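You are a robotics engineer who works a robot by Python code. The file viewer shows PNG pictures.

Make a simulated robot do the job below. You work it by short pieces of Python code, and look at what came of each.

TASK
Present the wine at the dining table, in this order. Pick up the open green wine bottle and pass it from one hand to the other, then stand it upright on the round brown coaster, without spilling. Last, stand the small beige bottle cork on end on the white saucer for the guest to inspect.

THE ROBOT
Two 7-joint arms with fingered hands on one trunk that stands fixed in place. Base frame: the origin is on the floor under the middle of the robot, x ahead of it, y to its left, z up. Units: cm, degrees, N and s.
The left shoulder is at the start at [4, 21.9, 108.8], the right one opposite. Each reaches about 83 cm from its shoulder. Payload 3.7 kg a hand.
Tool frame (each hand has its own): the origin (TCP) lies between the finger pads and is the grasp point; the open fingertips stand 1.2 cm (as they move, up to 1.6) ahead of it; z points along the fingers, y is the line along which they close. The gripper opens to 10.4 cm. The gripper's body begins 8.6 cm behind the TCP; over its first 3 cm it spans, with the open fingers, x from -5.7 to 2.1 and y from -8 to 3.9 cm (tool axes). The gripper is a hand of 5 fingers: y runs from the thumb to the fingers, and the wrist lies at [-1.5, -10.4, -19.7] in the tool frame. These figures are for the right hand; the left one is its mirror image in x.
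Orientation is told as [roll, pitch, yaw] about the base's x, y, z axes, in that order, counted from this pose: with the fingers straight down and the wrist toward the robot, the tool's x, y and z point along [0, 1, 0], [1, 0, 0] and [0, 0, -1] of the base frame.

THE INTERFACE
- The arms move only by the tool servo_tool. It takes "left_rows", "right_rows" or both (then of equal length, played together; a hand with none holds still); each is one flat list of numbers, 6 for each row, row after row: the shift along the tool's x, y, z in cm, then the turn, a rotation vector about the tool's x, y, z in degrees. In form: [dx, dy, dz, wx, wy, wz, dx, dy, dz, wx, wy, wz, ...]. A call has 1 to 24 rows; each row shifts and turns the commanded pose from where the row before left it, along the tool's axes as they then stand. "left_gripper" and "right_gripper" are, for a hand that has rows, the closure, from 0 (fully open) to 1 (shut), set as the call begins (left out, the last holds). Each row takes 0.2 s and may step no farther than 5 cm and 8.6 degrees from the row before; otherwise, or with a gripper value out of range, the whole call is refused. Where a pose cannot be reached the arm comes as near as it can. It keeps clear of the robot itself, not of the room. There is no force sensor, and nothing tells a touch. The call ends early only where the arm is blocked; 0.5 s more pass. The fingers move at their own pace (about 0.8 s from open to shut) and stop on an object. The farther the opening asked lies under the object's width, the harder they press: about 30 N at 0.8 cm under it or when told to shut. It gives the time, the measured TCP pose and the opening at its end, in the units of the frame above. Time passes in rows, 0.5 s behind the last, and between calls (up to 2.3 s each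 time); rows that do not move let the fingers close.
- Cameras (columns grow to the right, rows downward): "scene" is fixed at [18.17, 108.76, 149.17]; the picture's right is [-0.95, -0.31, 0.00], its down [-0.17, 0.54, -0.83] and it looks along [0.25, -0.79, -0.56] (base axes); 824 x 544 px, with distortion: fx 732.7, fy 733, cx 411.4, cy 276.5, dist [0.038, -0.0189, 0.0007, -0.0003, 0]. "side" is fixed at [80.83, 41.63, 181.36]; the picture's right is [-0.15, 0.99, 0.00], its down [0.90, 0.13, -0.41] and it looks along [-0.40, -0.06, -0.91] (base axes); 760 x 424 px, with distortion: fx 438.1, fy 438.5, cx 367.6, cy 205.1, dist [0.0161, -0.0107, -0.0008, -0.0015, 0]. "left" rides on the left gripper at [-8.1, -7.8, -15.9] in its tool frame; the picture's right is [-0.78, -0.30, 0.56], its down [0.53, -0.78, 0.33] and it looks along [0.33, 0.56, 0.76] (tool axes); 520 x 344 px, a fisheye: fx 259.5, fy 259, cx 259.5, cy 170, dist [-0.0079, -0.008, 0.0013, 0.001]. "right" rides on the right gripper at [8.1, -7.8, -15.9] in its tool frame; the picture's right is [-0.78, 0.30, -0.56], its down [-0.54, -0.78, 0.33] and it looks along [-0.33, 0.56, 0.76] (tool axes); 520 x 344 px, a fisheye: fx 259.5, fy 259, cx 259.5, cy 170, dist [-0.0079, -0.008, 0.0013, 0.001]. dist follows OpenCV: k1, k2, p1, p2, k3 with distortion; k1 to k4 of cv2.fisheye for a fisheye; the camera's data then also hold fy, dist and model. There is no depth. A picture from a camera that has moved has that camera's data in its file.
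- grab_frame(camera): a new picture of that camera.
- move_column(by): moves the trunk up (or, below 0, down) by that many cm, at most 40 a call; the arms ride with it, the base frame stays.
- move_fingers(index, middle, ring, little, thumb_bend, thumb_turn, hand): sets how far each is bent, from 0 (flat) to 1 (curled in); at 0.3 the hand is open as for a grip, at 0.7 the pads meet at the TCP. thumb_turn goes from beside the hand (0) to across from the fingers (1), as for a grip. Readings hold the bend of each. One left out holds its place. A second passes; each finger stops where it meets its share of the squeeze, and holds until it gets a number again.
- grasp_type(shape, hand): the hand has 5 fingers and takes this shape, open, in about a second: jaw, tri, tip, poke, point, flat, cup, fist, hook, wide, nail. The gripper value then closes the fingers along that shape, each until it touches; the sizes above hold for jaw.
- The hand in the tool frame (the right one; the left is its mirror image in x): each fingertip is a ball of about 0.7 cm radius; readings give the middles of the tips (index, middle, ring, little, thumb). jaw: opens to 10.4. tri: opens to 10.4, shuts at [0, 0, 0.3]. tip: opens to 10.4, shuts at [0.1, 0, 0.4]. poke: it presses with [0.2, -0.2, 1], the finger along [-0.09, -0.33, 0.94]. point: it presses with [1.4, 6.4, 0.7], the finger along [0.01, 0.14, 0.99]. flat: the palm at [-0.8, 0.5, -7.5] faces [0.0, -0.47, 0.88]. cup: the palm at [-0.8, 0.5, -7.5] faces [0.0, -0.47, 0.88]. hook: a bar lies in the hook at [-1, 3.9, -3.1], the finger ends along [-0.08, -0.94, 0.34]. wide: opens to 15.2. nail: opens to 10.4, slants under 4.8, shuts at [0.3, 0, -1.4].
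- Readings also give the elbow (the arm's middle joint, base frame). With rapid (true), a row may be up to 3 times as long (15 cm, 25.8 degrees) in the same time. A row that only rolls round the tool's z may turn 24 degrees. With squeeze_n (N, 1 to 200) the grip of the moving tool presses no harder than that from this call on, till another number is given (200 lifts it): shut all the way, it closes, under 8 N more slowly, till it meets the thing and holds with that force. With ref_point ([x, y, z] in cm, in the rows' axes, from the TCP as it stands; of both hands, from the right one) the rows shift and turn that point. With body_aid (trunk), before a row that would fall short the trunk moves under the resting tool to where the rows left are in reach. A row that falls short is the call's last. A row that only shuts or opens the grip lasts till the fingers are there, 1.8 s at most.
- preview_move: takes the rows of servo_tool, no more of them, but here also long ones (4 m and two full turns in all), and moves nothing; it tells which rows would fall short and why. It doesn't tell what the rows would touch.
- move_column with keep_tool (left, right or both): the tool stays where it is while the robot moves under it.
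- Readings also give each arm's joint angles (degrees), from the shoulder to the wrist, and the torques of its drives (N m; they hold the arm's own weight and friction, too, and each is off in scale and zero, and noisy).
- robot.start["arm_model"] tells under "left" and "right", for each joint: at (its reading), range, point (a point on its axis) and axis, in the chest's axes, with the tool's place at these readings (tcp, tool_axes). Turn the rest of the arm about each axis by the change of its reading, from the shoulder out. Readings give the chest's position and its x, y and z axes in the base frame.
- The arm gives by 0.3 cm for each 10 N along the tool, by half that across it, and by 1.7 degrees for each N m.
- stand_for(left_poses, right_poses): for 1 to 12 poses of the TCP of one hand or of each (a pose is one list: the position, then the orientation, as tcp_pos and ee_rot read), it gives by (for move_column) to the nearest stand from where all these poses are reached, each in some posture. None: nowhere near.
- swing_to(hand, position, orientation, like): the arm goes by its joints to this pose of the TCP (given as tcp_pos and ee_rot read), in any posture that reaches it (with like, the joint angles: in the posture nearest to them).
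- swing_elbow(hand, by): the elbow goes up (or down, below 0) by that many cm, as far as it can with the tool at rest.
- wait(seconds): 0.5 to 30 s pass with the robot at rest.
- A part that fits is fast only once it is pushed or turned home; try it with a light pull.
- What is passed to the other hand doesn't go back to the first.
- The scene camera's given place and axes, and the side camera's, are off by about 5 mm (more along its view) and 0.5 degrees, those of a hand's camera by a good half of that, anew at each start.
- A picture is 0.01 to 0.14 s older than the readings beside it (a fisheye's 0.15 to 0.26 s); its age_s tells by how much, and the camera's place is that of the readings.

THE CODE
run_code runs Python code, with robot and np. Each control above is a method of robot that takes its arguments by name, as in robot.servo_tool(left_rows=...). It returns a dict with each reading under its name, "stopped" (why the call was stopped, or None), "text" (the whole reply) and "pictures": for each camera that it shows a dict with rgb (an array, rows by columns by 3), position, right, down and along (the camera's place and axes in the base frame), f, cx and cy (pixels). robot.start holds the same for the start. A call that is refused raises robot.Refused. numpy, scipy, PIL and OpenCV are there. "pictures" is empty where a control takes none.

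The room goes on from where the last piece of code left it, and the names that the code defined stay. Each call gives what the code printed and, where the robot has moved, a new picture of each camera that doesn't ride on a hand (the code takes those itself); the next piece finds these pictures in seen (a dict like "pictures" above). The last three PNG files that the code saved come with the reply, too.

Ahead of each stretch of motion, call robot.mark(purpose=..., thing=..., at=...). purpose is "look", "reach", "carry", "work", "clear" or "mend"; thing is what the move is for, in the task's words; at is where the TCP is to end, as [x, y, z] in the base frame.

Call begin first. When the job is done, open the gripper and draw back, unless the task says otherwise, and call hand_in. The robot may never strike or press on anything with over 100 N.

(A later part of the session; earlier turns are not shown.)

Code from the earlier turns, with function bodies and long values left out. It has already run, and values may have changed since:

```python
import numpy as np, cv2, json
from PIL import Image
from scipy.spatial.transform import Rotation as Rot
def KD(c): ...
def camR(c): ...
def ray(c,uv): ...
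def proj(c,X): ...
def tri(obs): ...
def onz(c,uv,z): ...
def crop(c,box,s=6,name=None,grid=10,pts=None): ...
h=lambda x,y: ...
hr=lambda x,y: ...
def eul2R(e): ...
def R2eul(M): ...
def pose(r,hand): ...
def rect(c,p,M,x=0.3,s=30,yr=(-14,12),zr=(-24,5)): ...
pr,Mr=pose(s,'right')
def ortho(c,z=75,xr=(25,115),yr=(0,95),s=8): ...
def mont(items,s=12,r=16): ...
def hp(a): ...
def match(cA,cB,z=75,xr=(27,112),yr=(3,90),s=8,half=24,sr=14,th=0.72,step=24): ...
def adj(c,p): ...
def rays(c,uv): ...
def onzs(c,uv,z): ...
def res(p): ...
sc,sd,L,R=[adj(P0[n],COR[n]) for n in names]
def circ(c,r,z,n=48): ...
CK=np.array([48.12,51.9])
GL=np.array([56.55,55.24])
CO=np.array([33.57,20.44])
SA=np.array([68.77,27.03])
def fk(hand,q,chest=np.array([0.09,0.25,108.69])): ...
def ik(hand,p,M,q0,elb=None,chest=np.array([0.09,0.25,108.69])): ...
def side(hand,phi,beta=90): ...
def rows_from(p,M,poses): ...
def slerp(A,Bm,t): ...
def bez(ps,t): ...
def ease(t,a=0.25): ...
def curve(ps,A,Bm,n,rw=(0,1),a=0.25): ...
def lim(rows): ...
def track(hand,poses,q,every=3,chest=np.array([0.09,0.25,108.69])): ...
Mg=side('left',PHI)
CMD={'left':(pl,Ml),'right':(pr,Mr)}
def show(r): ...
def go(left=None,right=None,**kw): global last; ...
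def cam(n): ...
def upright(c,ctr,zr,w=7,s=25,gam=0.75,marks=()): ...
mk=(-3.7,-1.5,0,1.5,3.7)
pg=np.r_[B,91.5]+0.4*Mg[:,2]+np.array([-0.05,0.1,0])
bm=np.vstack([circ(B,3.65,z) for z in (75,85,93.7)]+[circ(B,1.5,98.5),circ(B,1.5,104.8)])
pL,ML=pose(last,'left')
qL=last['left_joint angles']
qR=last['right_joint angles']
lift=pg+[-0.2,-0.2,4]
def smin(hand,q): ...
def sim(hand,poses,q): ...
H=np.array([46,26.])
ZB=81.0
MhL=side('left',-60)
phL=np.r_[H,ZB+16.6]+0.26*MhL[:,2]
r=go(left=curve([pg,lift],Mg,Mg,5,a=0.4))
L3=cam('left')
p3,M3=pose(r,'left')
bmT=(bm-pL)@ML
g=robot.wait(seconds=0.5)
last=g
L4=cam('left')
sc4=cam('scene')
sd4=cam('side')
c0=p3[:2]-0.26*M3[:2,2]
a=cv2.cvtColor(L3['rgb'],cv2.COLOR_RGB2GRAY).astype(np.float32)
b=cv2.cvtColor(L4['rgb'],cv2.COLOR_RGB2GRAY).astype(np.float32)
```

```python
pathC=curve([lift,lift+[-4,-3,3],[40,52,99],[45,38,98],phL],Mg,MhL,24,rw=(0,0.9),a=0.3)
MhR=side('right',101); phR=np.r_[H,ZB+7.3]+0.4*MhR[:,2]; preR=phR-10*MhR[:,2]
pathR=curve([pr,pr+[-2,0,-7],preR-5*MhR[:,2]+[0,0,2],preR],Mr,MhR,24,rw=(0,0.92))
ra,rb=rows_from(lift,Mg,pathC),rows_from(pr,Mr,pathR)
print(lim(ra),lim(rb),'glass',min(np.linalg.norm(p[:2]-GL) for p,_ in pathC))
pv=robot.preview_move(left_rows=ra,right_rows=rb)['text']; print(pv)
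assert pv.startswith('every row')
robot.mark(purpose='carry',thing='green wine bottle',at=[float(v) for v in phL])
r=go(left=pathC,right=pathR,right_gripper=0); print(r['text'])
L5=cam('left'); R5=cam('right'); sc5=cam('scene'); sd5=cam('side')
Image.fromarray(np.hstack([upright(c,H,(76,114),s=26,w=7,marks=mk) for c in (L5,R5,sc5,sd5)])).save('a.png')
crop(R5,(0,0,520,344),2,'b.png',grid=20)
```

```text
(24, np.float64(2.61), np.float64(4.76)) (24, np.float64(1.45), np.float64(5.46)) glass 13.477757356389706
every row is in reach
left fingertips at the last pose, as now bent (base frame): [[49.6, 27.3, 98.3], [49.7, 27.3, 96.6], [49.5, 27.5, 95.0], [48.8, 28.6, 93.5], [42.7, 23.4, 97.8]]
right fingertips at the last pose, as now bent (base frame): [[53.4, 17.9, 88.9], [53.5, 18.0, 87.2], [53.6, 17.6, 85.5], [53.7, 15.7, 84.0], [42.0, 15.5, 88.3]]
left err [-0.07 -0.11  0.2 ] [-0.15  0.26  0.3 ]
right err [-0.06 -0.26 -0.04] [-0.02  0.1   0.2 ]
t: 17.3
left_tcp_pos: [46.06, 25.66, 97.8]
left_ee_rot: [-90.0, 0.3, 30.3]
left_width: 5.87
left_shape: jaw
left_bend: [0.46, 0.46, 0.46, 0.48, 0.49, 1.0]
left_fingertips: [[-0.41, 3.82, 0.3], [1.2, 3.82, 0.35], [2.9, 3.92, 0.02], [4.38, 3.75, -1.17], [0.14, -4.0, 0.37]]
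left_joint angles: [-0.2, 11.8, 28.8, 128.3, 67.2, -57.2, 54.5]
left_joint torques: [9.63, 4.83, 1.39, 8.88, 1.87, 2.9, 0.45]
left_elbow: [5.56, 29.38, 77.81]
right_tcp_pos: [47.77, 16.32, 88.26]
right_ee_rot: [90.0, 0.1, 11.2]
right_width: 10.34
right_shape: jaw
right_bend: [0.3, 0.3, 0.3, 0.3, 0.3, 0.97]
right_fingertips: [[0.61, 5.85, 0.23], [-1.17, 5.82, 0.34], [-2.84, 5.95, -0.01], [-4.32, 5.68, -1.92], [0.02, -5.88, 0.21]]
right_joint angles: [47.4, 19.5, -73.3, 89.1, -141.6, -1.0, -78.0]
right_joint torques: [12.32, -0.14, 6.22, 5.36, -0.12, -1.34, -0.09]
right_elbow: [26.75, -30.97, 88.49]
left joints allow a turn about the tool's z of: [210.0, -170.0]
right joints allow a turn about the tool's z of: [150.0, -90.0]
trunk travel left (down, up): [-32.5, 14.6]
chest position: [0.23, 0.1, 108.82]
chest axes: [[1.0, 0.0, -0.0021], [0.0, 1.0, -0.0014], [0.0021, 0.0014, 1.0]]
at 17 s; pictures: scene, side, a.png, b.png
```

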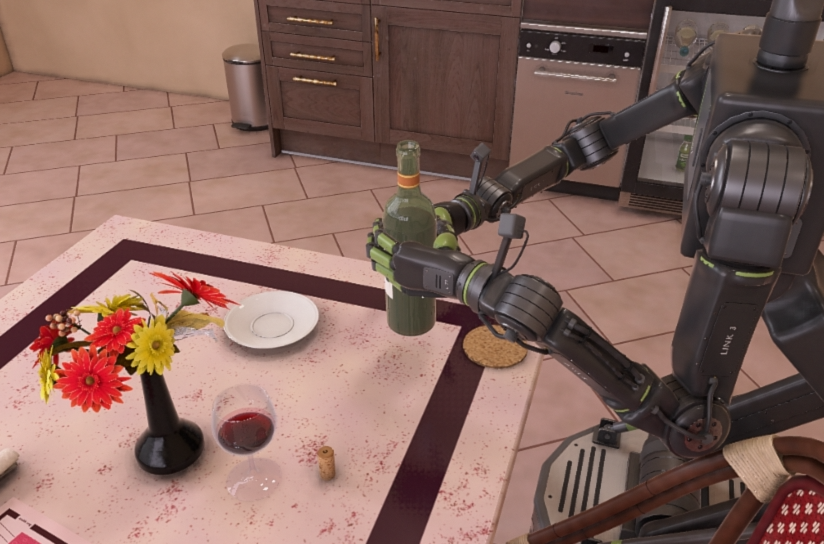

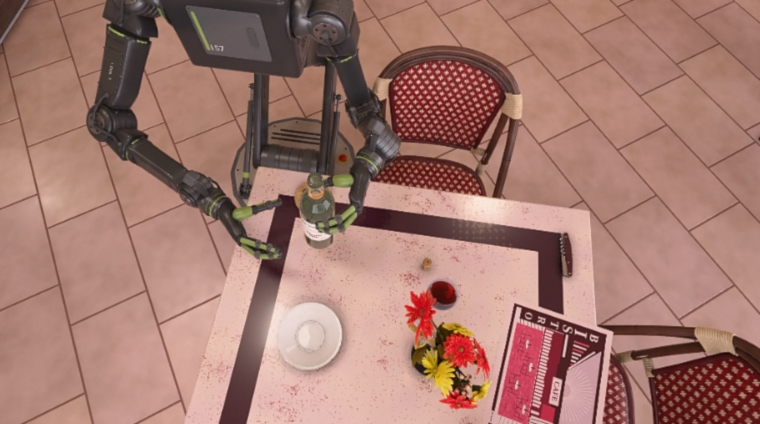

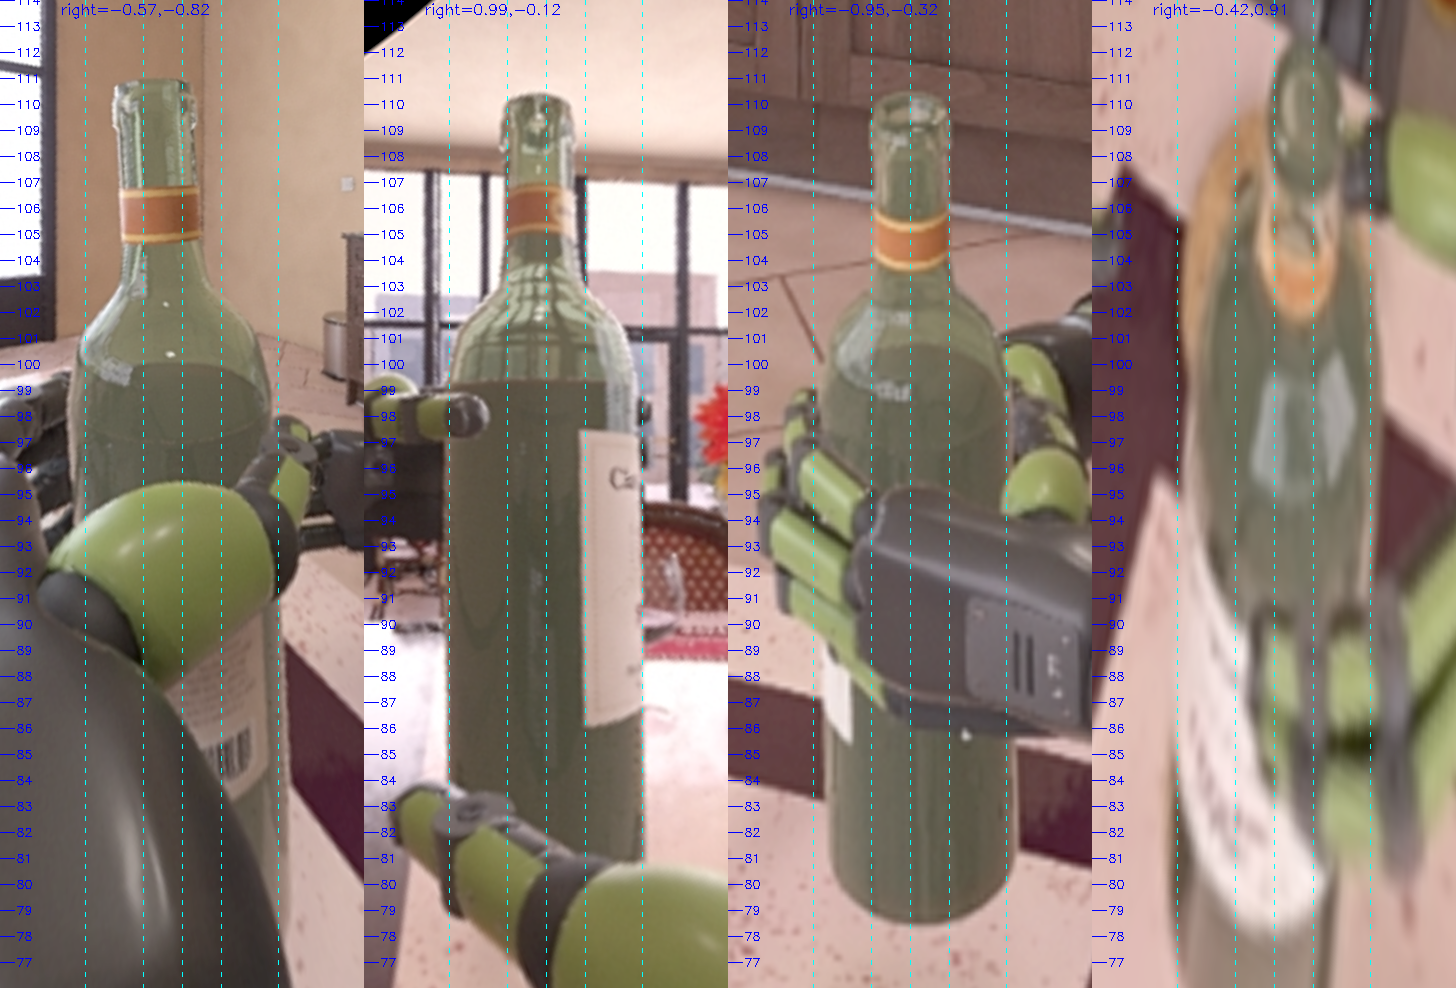

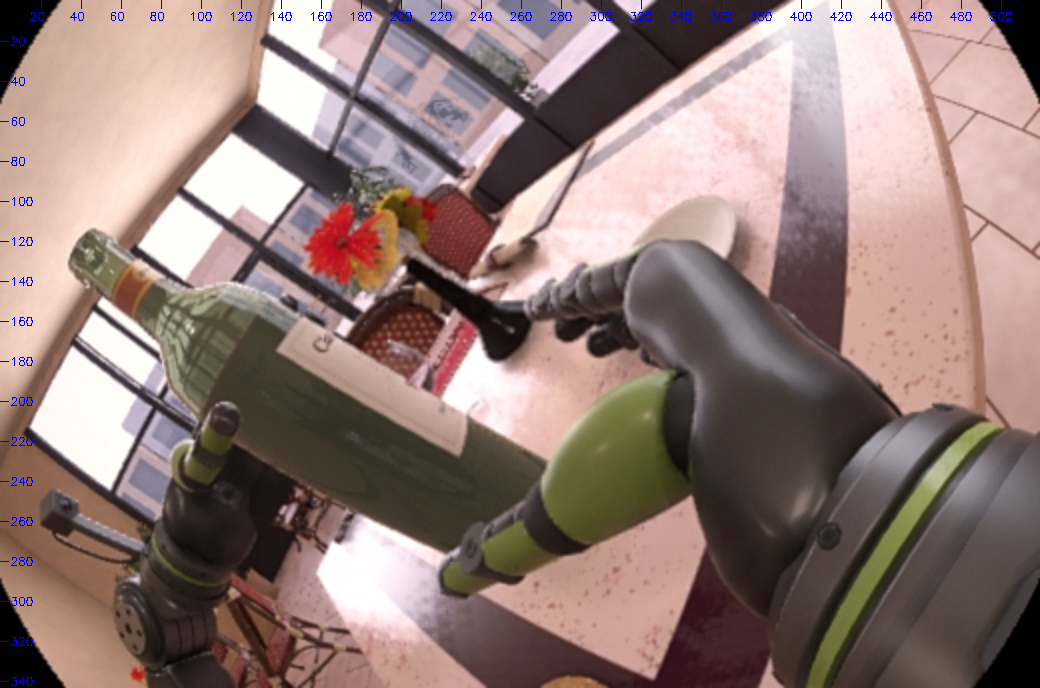

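```python
ax=np.array([-0.07,1.7,27.5]); ax/=np.linalg.norm(ax)
def rot_to(a,b):
    v=np.cross(a,b); n=np.linalg.norm(v)
    return Rot.from_rotvec(v/n*np.arctan2(n,a@b)).as_matrix() if n>1e-9 else np.eye(3)
EZ=np.array([0,0,1.])
MhR2=rot_to(EZ,ax)@MhR
phR=np.array([45.8,25.9,88.4])+0.9*MhR2[:,2]+np.array([0.05,0.15,0])
robot.mark(purpose='reach',thing='green wine bottle (take it from the left hand)',at=[float(v) for v in phR])
r=go(right=curve([preR,preR+[-0.9,5,0.1],phR],MhR,MhR2,7,a=0.35,rw=(0,0.7)))
print(r['right_tcp_pos'],r['right_joint torques'],r['left_joint torques'],r['left_fingertips'])
R6=cam('right'); sc6=cam('scene'); sd6=cam('side')
Image.fromarray(np.hstack([upright(c,np.array([45.8,25.9]),(76,114),s=26,w=9,marks=mk) for c in (R6,sc6)])).save('a.png')
crop(sd6,(250,150,390,280),7,'b.png')
```

```text
right err [ 0.13 -0.08 -0.02] [-0.09 -0.05  0.02]
[45.81, 26.85, 88.33] [11.72, -3.34, 5.2, 6.42, -0.25, -1.35, -0.06] [10.31, 4.94, 1.99, 8.38, 1.99, 2.82, 0.52] [[-0.41, 3.82, 0.3], [1.2, 3.82, 0.35], [2.9, 3.92, 0.02], [4.38, 3.75, -1.17], [0.14, -4.0, 0.37]]
at 19 s; pictures: scene, side, a.png, b.png
```

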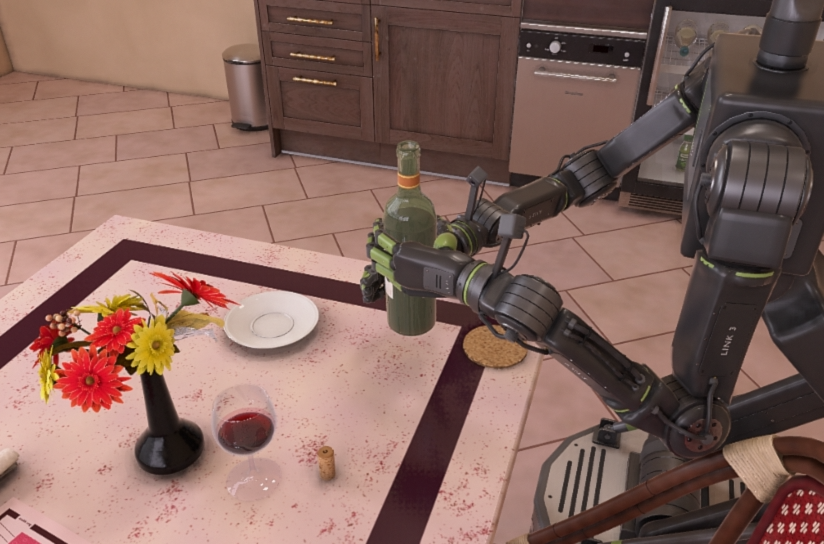

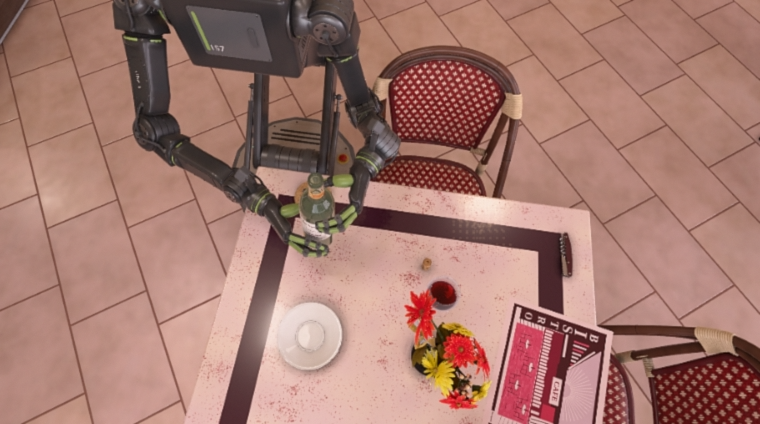

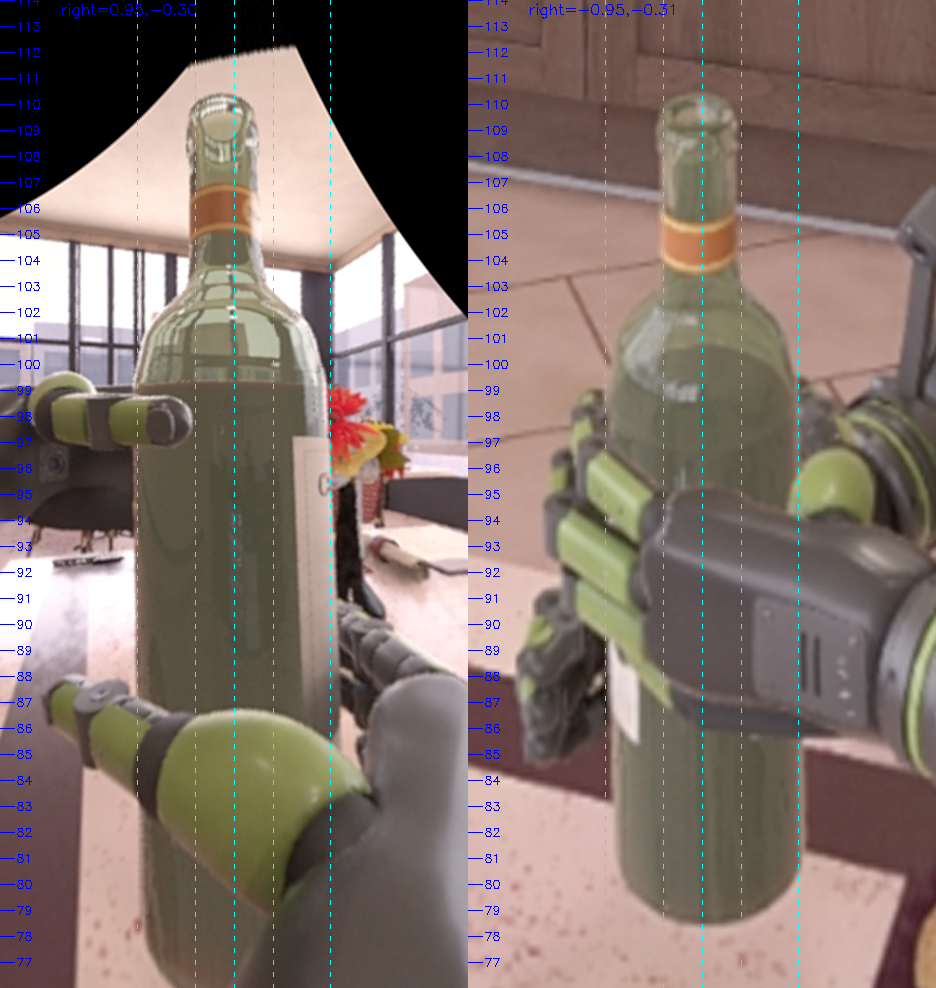

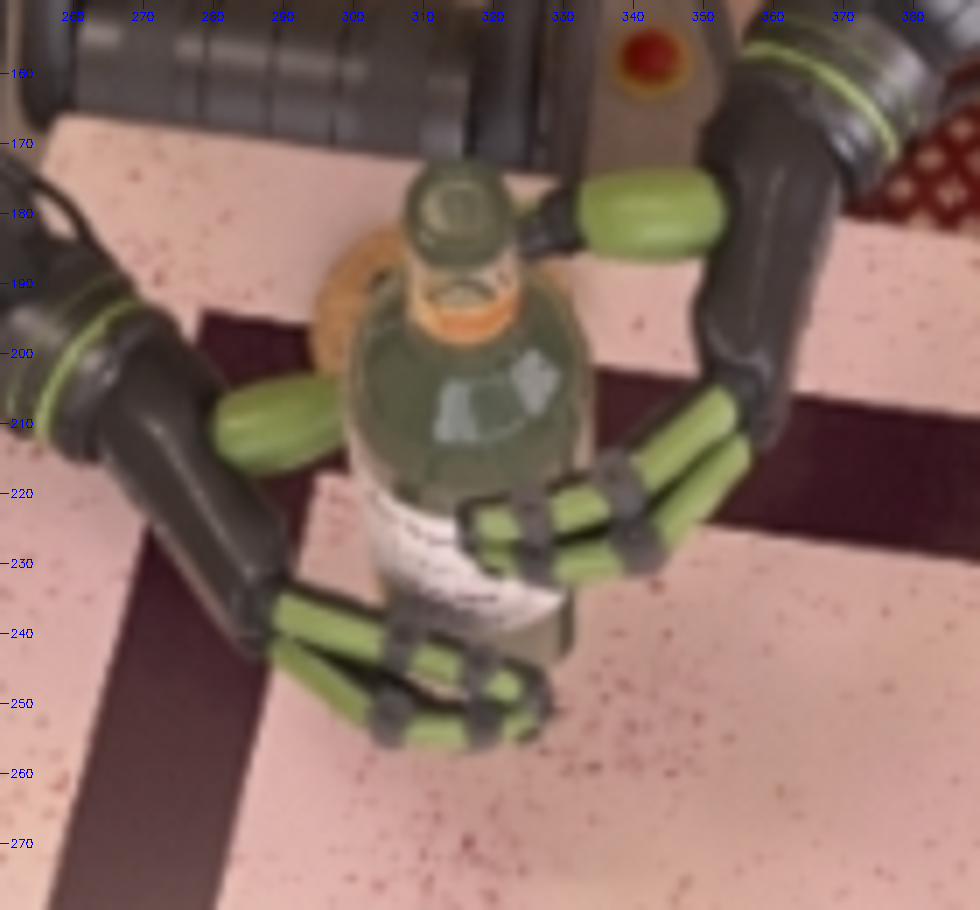

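```python
r=go(right=[CMD['right']]*2,right_gripper=1)
for k in ['t','right_tcp_pos','right_ee_rot','right_width','right_bend','right_fingertips','right_joint torques','left_width','left_fingertips','left_joint torques']: print(k,r[k])
R7=cam('right'); sc7=cam('scene'); sd7=cam('side')
Image.fromarray(np.hstack([upright(c,np.array([45.8,25.9]),(76,114),s=26,w=9,marks=mk) for c in (R7,sc7)])).save('a.png')
crop(sd7,(250,150,390,280),7,'b.png')
```

```text
right err [ 0.11 -0.1   0.01] [-0.07 -0.15  0.02]
t 21.1
right_tcp_pos [45.79, 26.83, 88.36]
right_ee_rot [86.4, 0.4, 11.0]
right_width 6.14
right_bend [0.48, 0.48, 0.47, 0.45, 0.45, 0.99]
right_fingertips [[0.56, 3.61, 0.39], [-1.1, 3.63, 0.3], [-2.74, 3.72, -0.04], [-4.19, 4.22, -1.2], [0.0, -4.16, 0.21]]
right_joint torques [11.69, -3.87, 5.38, 6.32, -0.25, -1.23, -0.04]
left_width 5.88
left_fingertips [[-0.41, 3.82, 0.3], [1.2, 3.82, 0.35], [2.9, 3.92, 0.02], [4.3, 3.73, -1.22], [0.01, -4.03, 0.3]]
left_joint torques [10.41, 5.1, 1.59, 8.31, 1.88, 2.96, 0.47]
at 21 s; pictures: scene, side, a.png, b.png
```

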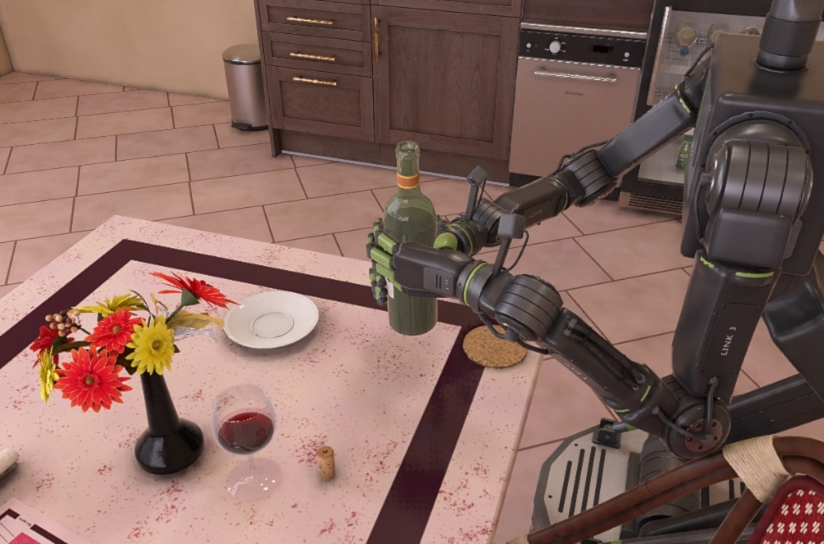

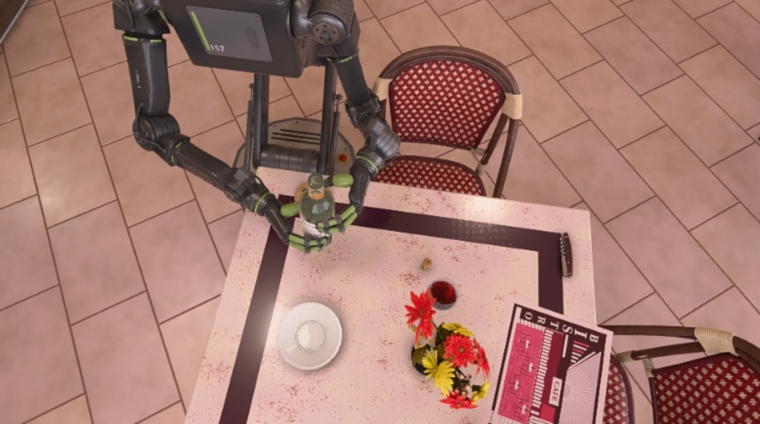

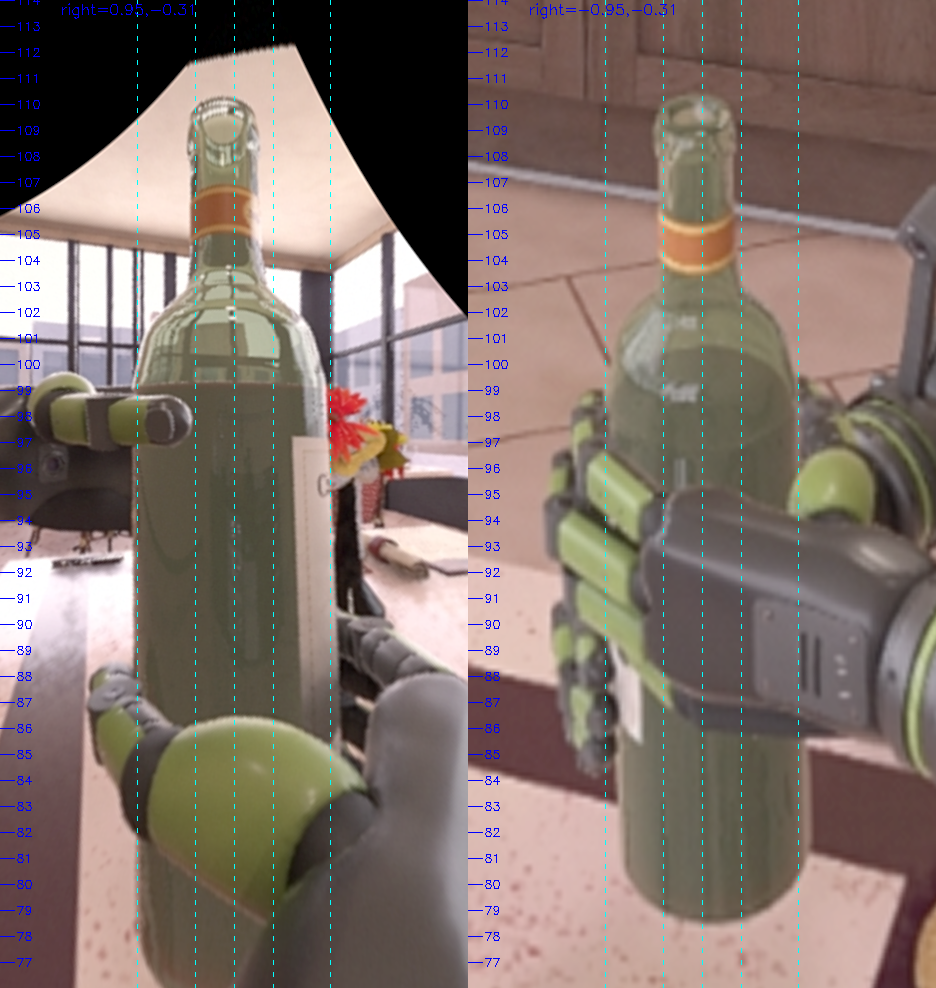

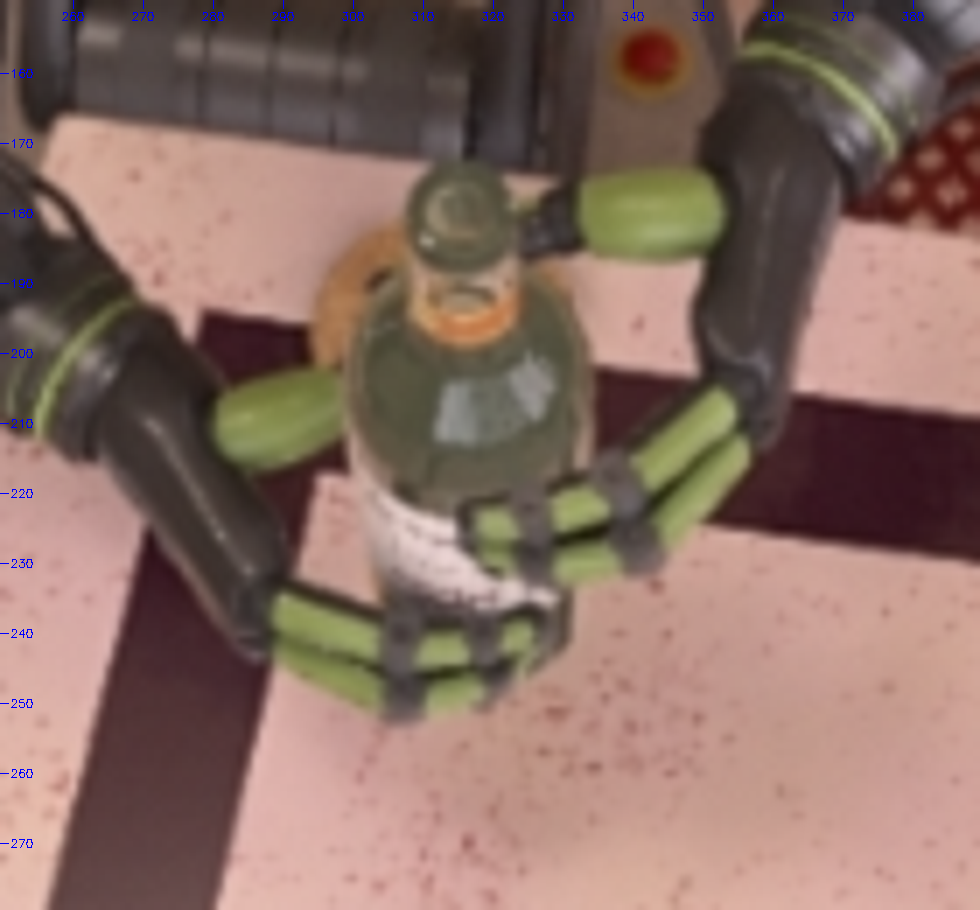

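```python
outL=phL-9*MhL[:,2]
robot.mark(purpose='clear',thing='green wine bottle',at=[float(v) for v in outL])
r=go(left=[CMD['left']]*2,left_gripper=0)
for k in ['t','right_tcp_pos','right_ee_rot','right_width','right_bend','right_fingertips','right_joint torques','left_width','left_joint torques']: print(k,r[k])
R8=cam('right'); sc8=cam('scene'); sd8=cam('side'); L8=cam('left')
Image.fromarray(np.hstack([upright(c,np.array([45.8,25.9]),(76,114),s=26,w=7,marks=mk) for c in (L8,R8,sc8,sd8)])).save('a.png')
```

```text
left err [-0.07 -0.09  0.16] [-0.15  0.26  0.3 ]
t 26.5
right_tcp_pos [45.72, 26.87, 88.07]
right_ee_rot [86.5, 0.6, 11.1]
right_width 5.43
right_bend [0.49, 0.49, 0.47, 0.44, 0.54, 1.0]
right_fingertips [[0.51, 3.53, 0.39], [-1.18, 3.46, 0.37], [-2.8, 3.65, -0.04], [-4.31, 4.27, -1.2], [0.07, -3.94, 0.17]]
right_joint torques [16.2, -7.55, 8.43, 10.87, 0.09, -3.8, 0.23]
left_width 9.61
left_joint torques [4.62, 3.76, 0.67, 5.22, 0.53, 0.89, 0.08]
at 27 s; pictures: scene, side, a.png
```

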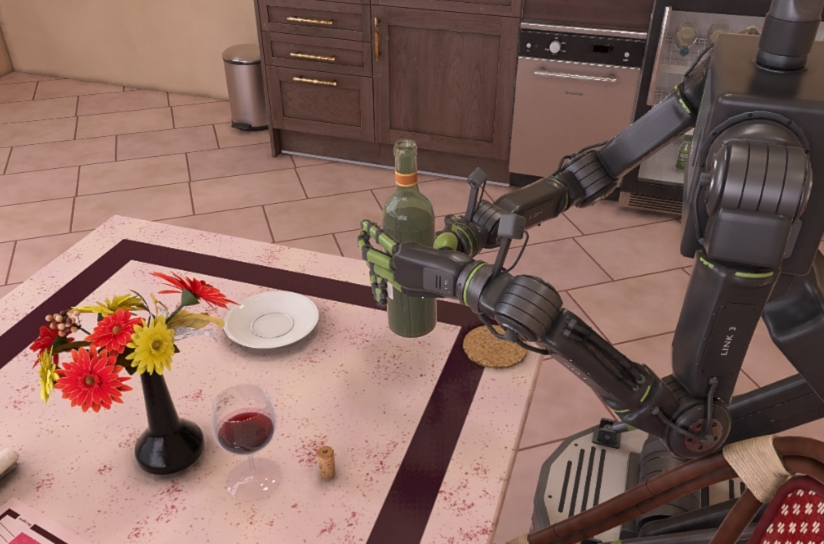

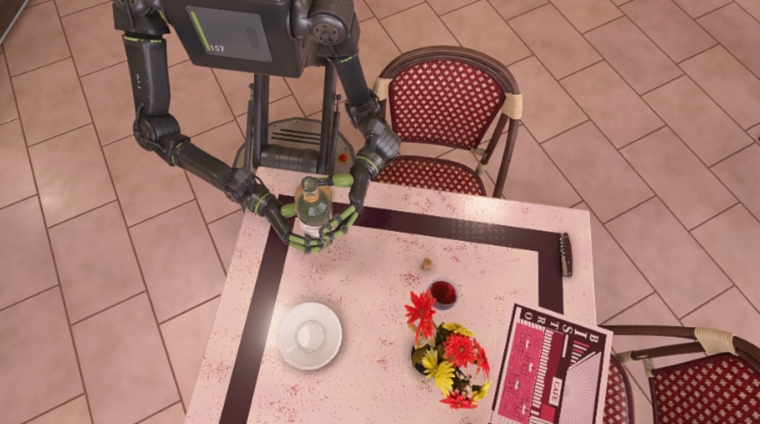

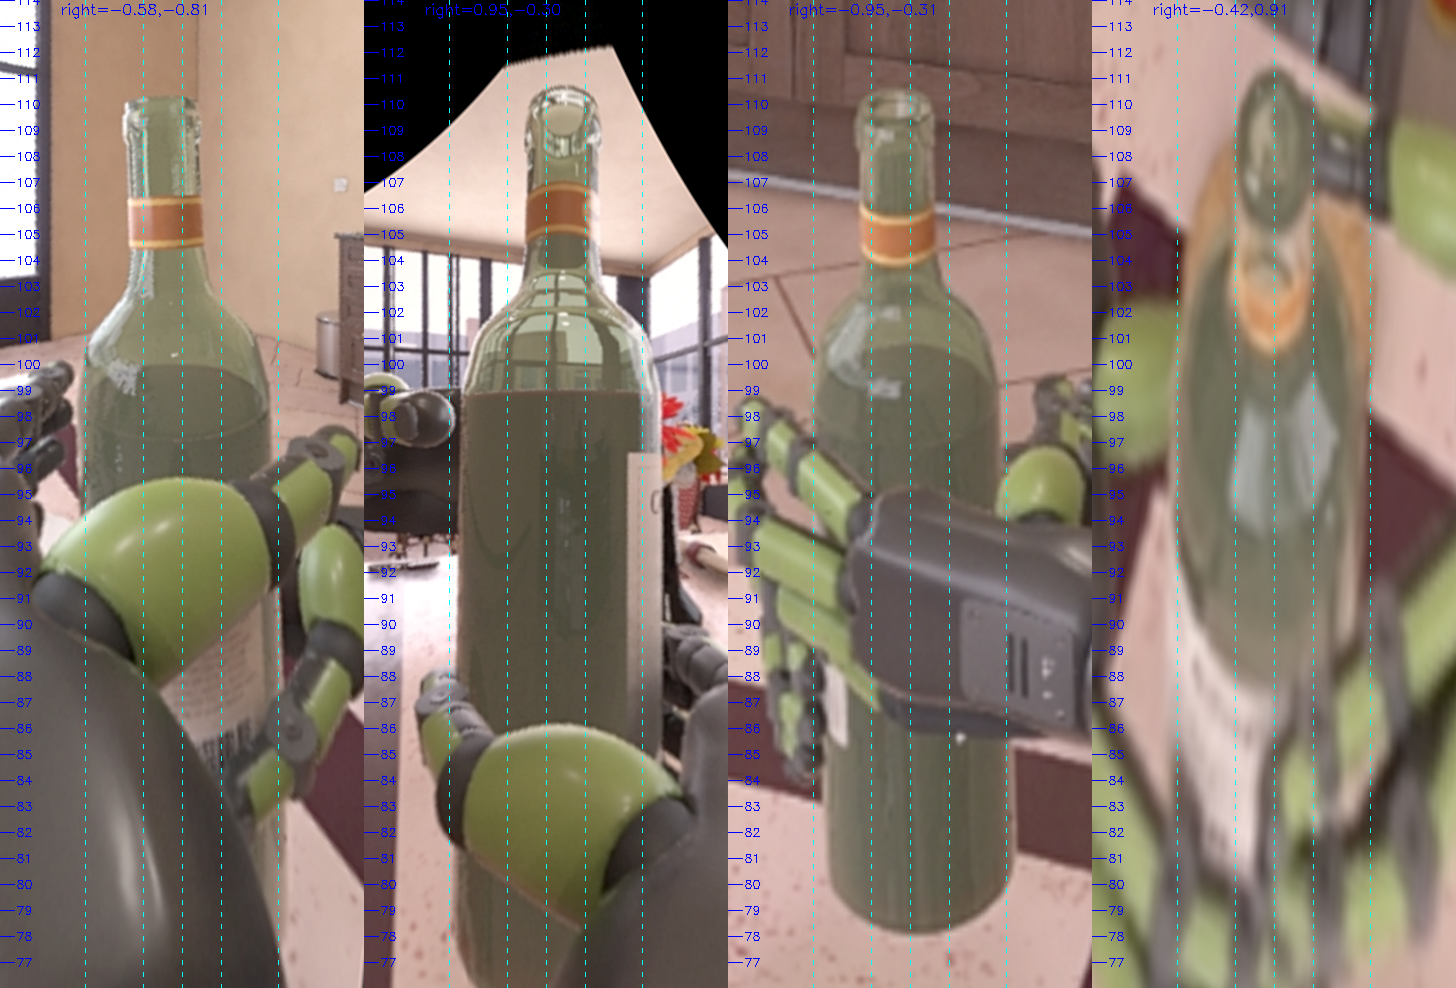

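```python
o,d=ray(sc,(820,448)); T=np.linspace(70,125,12); X=o+T[:,None]*d
print(np.c_[X,proj(sd,X)].round(1))
o,d=ray(sc,(640,497)); X2=o+T[:,None]*d
print(np.c_[X2,proj(sd,X2)].round(1))
crop(sd,(340,30,540,200),5,'a.png',pts=np.vstack([proj(sd,X),proj(sd,X2)]))
crop(sc8,(560,330,824,544),4,'b.png',grid=20)
qL=last['left_joint angles']
for back in ([-4.5,7.8,0],[-3,8.5,2]):
    o_=sim('left',curve([phL,phL+back],MhL,MhL,4),qL); print(back,o_[-1][0].round(0),o_[-1][2][3].round(1))
```

```text
[[-1.000e-01  5.840e+01  1.036e+02  4.876e+02  3.790e+01]
 [-1.400e+00  5.480e+01  1.004e+02  4.695e+02  4.230e+01]
 [-2.700e+00  5.130e+01  9.710e+01  4.527e+02  4.630e+01]
 [-4.100e+00  4.770e+01  9.390e+01  4.370e+02  5.010e+01]
 [-5.400e+00  4.410e+01  9.060e+01  4.223e+02  5.370e+01]
 [-6.700e+00  4.050e+01  8.740e+01  4.084e+02  5.700e+01]
 [-8.000e+00  3.700e+01  8.420e+01  3.954e+02  6.020e+01]
 [-9.400e+00  3.340e+01  8.090e+01  3.832e+02  6.310e+01]
 [-1.070e+01  2.980e+01  7.770e+01  3.716e+02  6.590e+01]
 [-1.200e+01  2.630e+01  7.440e+01  3.607e+02  6.850e+01]
 [-1.330e+01  2.270e+01  7.120e+01  3.503e+02  7.100e+01]
 [-1.470e+01  1.910e+01  6.800e+01  3.405e+02  7.330e+01]]
[[ 12.6  62.1  96.8 493.8 102.1]
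 [ 12.2  58.8  93.1 476.2 108.6]
 [ 11.8  55.5  89.3 459.7 114.6]
 [ 11.3  52.2  85.6 444.3 120.3]
 [ 10.9  48.9  81.9 430.  125.5]
 [ 10.5  45.5  78.2 416.5 130.5]
 [ 10.1  42.2  74.4 403.8 135.1]
 [  9.7  38.9  70.7 391.8 139.5]
 [  9.2  35.6  67.  380.5 143.6]
 [  8.8  32.3  63.3 369.9 147.5]
 [  8.4  29.   59.5 359.8 151.2]
 [  8.   25.7  55.8 350.2 154.7]]
[-4.5, 7.8, 0] [ -6.  17.  44. 123.  86. -62.  46.] [ 2.5 32.8 79. ]
[-3, 8.5, 2] [ -1.  21.  43. 122.  84. -63.  50.] [ 4.7 34.4 79.6]
at 27 s; pictures: a.png, b.png
```

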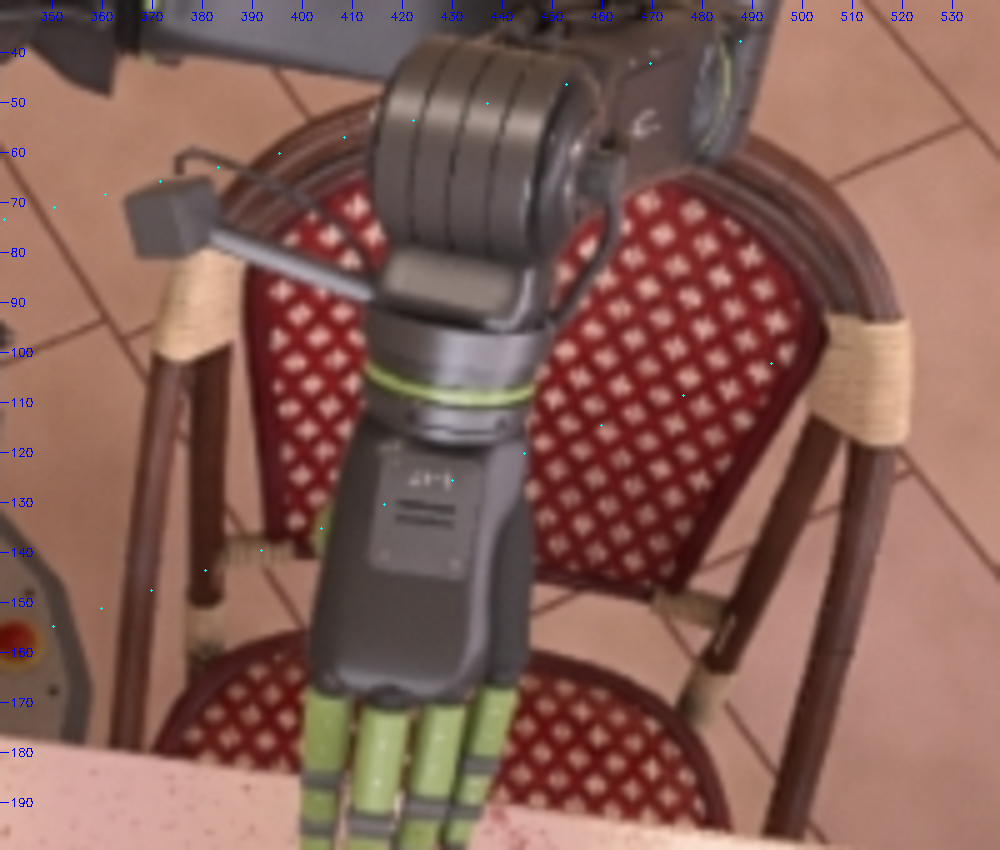

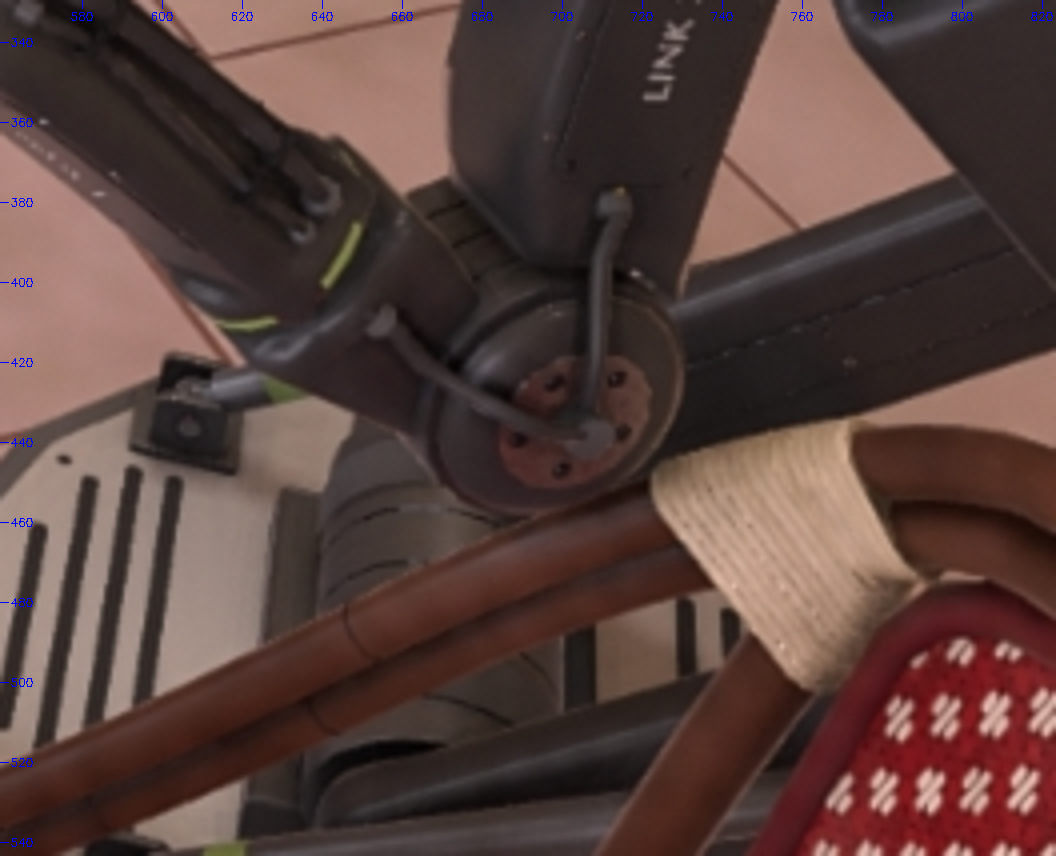

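```python
rail=np.array([[20,32,50],[9,32,63],[-1,32.3,74],[-6.5,33,79.5],[-7.7,38,85],[-10,45,89],[-10,59,89],[-7.7,66,85],[-1,72,74]],float)
def dseg(p,a,b):
    t=np.clip((p-a)@(b-a)/((b-a)@(b-a)),0,1); return np.linalg.norm(p-a-t*(b-a))
def drail(p): return min(dseg(p,a,b) for a,b in zip(rail[:-1],rail[1:]))
print('now',drail(np.array(last['left_elbow'])))
for back in ([-3.5,8,3],[-3.2,8.5,6],[-2.5,10,7]):
    o_=sim('left',curve([phL,phL+back],MhL,MhL,6),qL); print(back,o_[-1][0].round(0),o_[-1][2][3].round(1),[round(drail(x[2][3]),1) for x in o_])
outL=phL+[-3.0,9.5,6]; pathO=curve([phL,phL+[-2.3,4.5,3],outL],MhL,MhL,7,a=0.3)
q_out=sim('left',pathO,qL)[-1][0]
Mk=side('left',-5,10); pk=np.r_[CK,78.3]; prek=pk+[-1.0,-0.3,7]
Ms=side('left',-70,10); ps=np.r_[SA,78.8]
pathS=curve([pk,pk+[-1,-1,8],[50,36,86],ps+[-1,0,8],ps],Mk,Ms,24)
for ez in (95,100,105,110):
    qk,e,pts=ik('left',prek,Mk,np.array([30,60,30,100,50,-80,80.]),elb=ez)
    print('elb',ez,qk.round(0),round(e,2),pts[3].round(0))
    T=np.linspace(0,1,9); F=[fk('left',q_out+(qk-q_out)*t) for t in T]
    print('  tcp',[list(f[0].round(0).astype(int).tolist()) for f in F]); print('  rail',[round(float(drail(f[2][3])),1) for f in F])
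    o_=sim('left',curve([prek,pk],Mk,Mk,3)+pathS,qk)
    nb=np.r_[CO,102]
    print('  end',o_[-1][0].round(0),o_[-1][2][3].round(0),o_[-1][2][5].round(0),'bottle',round(min(min(dseg(np.r_[CO,z],x[2][1],x[2][3]),dseg(np.r_[CO,z],x[2][3],x[2][5])) for x in o_ for z in (85,90,95,100,105)),1))
```

```text
now 8.233188984796746
[-3.5, 8, 3] [ -2.  21.  43. 124.  83. -64.  52.] [ 4.7 34.7 79.7] [np.float64(8.0), np.float64(7.7), np.float64(7.7), np.float64(7.9), np.float64(8.2), np.float64(8.4)]
[-3.2, 8.5, 6] [  2.  25.  44. 124.  82. -65.  58.] [ 6.5 36.5 80.7] [np.float64(8.1), np.float64(8.2), np.float64(8.7), np.float64(9.5), np.float64(10.5), np.float64(10.8)]
[-2.5, 10, 7] [  4.  27.  44. 121.  83. -66.  58.] [ 7.6 37.7 81.5] [np.float64(8.1), np.float64(8.5), np.float64(9.4), np.float64(10.7), np.float64(12.0), np.float64(12.6)]
elb 95 [  31.   58.  -17.  100.   25. -106.   93.] 0.0 [14. 49. 95.]
  tcp [[43, 35, 104], [46, 34, 101], [48, 33, 97], [50, 33, 94], [50, 35, 91], [51, 38, 88], [50, 42, 86], [49, 46, 85], [47, 52, 85]]
  rail [11.3, 14.0, 16.7, 19.3, 21.0, 22.4, 23.6, 24.6, 25.2]
  end [ 56.  26. -39.  60.  31. -65.  42.] [29. 35. 94.] [57. 28. 98.] bottle 12.9
elb 100 [  41.   67.  -35.  100.   36. -101.  103.] 0.0 [ 14.  51. 100.]
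  tcp [[43, 35, 104], [46, 32, 101], [48, 30, 99], [50, 30, 95], [51, 31, 92], [51, 34, 89], [51, 39, 87], [50, 45, 85], [47, 52, 85]]
  rail [11.3, 14.9, 18.4, 21.1, 23.0, 24.5, 25.4, 25.9, 26.2]
  end [ 60.  30. -50.  60.  38. -62.  47.] [29. 36. 96.] [57. 28. 98.] bottle 14.1
elb 105 [ 62.  74. -64. 100.  44. -94. 111.] 0.0 [ 14.  52. 105.]
  tcp [[43, 35, 104], [47, 30, 103], [49, 26, 101], [51, 24, 98], [52, 25, 94], [52, 29, 91], [52, 35, 88], [50, 43, 86], [47, 52, 85]]
  rail [11.3, 16.1, 20.7, 24.1, 26.5, 28.1, 28.7, 28.8, 28.5]
  end [ 69.  34. -70.  60.  49. -56.  54.] [ 30.  38. 100.] [57. 28. 98.] bottle 15.3
elb 110 [  95.   74. -105.  100.   52.  -87.  118.] 0.0 [ 14.  52. 109.]
  tcp [[43, 35, 104], [47, 27, 105], [49, 20, 103], [51, 17, 100], [52, 17, 96], [53, 22, 92], [53, 31, 89], [51, 41, 87], [47, 52, 85]]
  rail [11.3, 17.7, 23.8, 28.6, 31.5, 33.2, 33.6, 33.1, 31.7]
  end [  84.   35. -102.   60.   65.  -45.   64.] [ 31.  38. 106.] [57. 28. 98.] bottle 15.9
at 27 s; pictures: none, as the robot has not moved
```

```python
outL=phL+[-3.0,10,5.5]; pathO=curve([phL,phL+[-2.5,4.6,3],outL],MhL,MhL,7,a=0.3)
robot.mark(purpose='clear',thing='green wine bottle',at=[float(v) for v in outL])
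r=go(left=pathO)
for k in ['t','left_tcp_pos','left_width','left_elbow','left_joint angles','right_tcp_pos','right_ee_rot','right_width','right_fingertips','right_joint torques']: print(k,r[k])
R9=cam('right'); sc9=cam('scene'); sd9=cam('side'); L9=cam('left')
Image.fromarray(np.hstack([upright(c,np.array([45.8,25.9]),(76,114),s=26,w=7,marks=mk) for c in (L9,R9,sc9,sd9)])).save('a.png')
```

```text
left err [-0.05 -0.07  0.33] [-0.09 -0.05  0.2 ]
t 28.5
left_tcp_pos [43.08, 35.7, 103.43]
left_width 9.61
left_elbow [6.29, 37.08, 80.76]
left_joint angles [1.7, 26.0, 44.8, 122.5, 84.2, -65.3, 56.6]
right_tcp_pos [45.7, 26.86, 88.09]
right_ee_rot [86.6, 0.6, 11.1]
right_width 5.43
right_fingertips [[0.51, 3.53, 0.39], [-1.18, 3.46, 0.37], [-2.8, 3.65, -0.04], [-4.31, 4.27, -1.2], [0.07, -3.94, 0.17]]
right_joint torques [16.12, -7.17, 8.58, 10.94, 0.03, -3.76, 0.25]
at 29 s; pictures: scene, side, a.png
```

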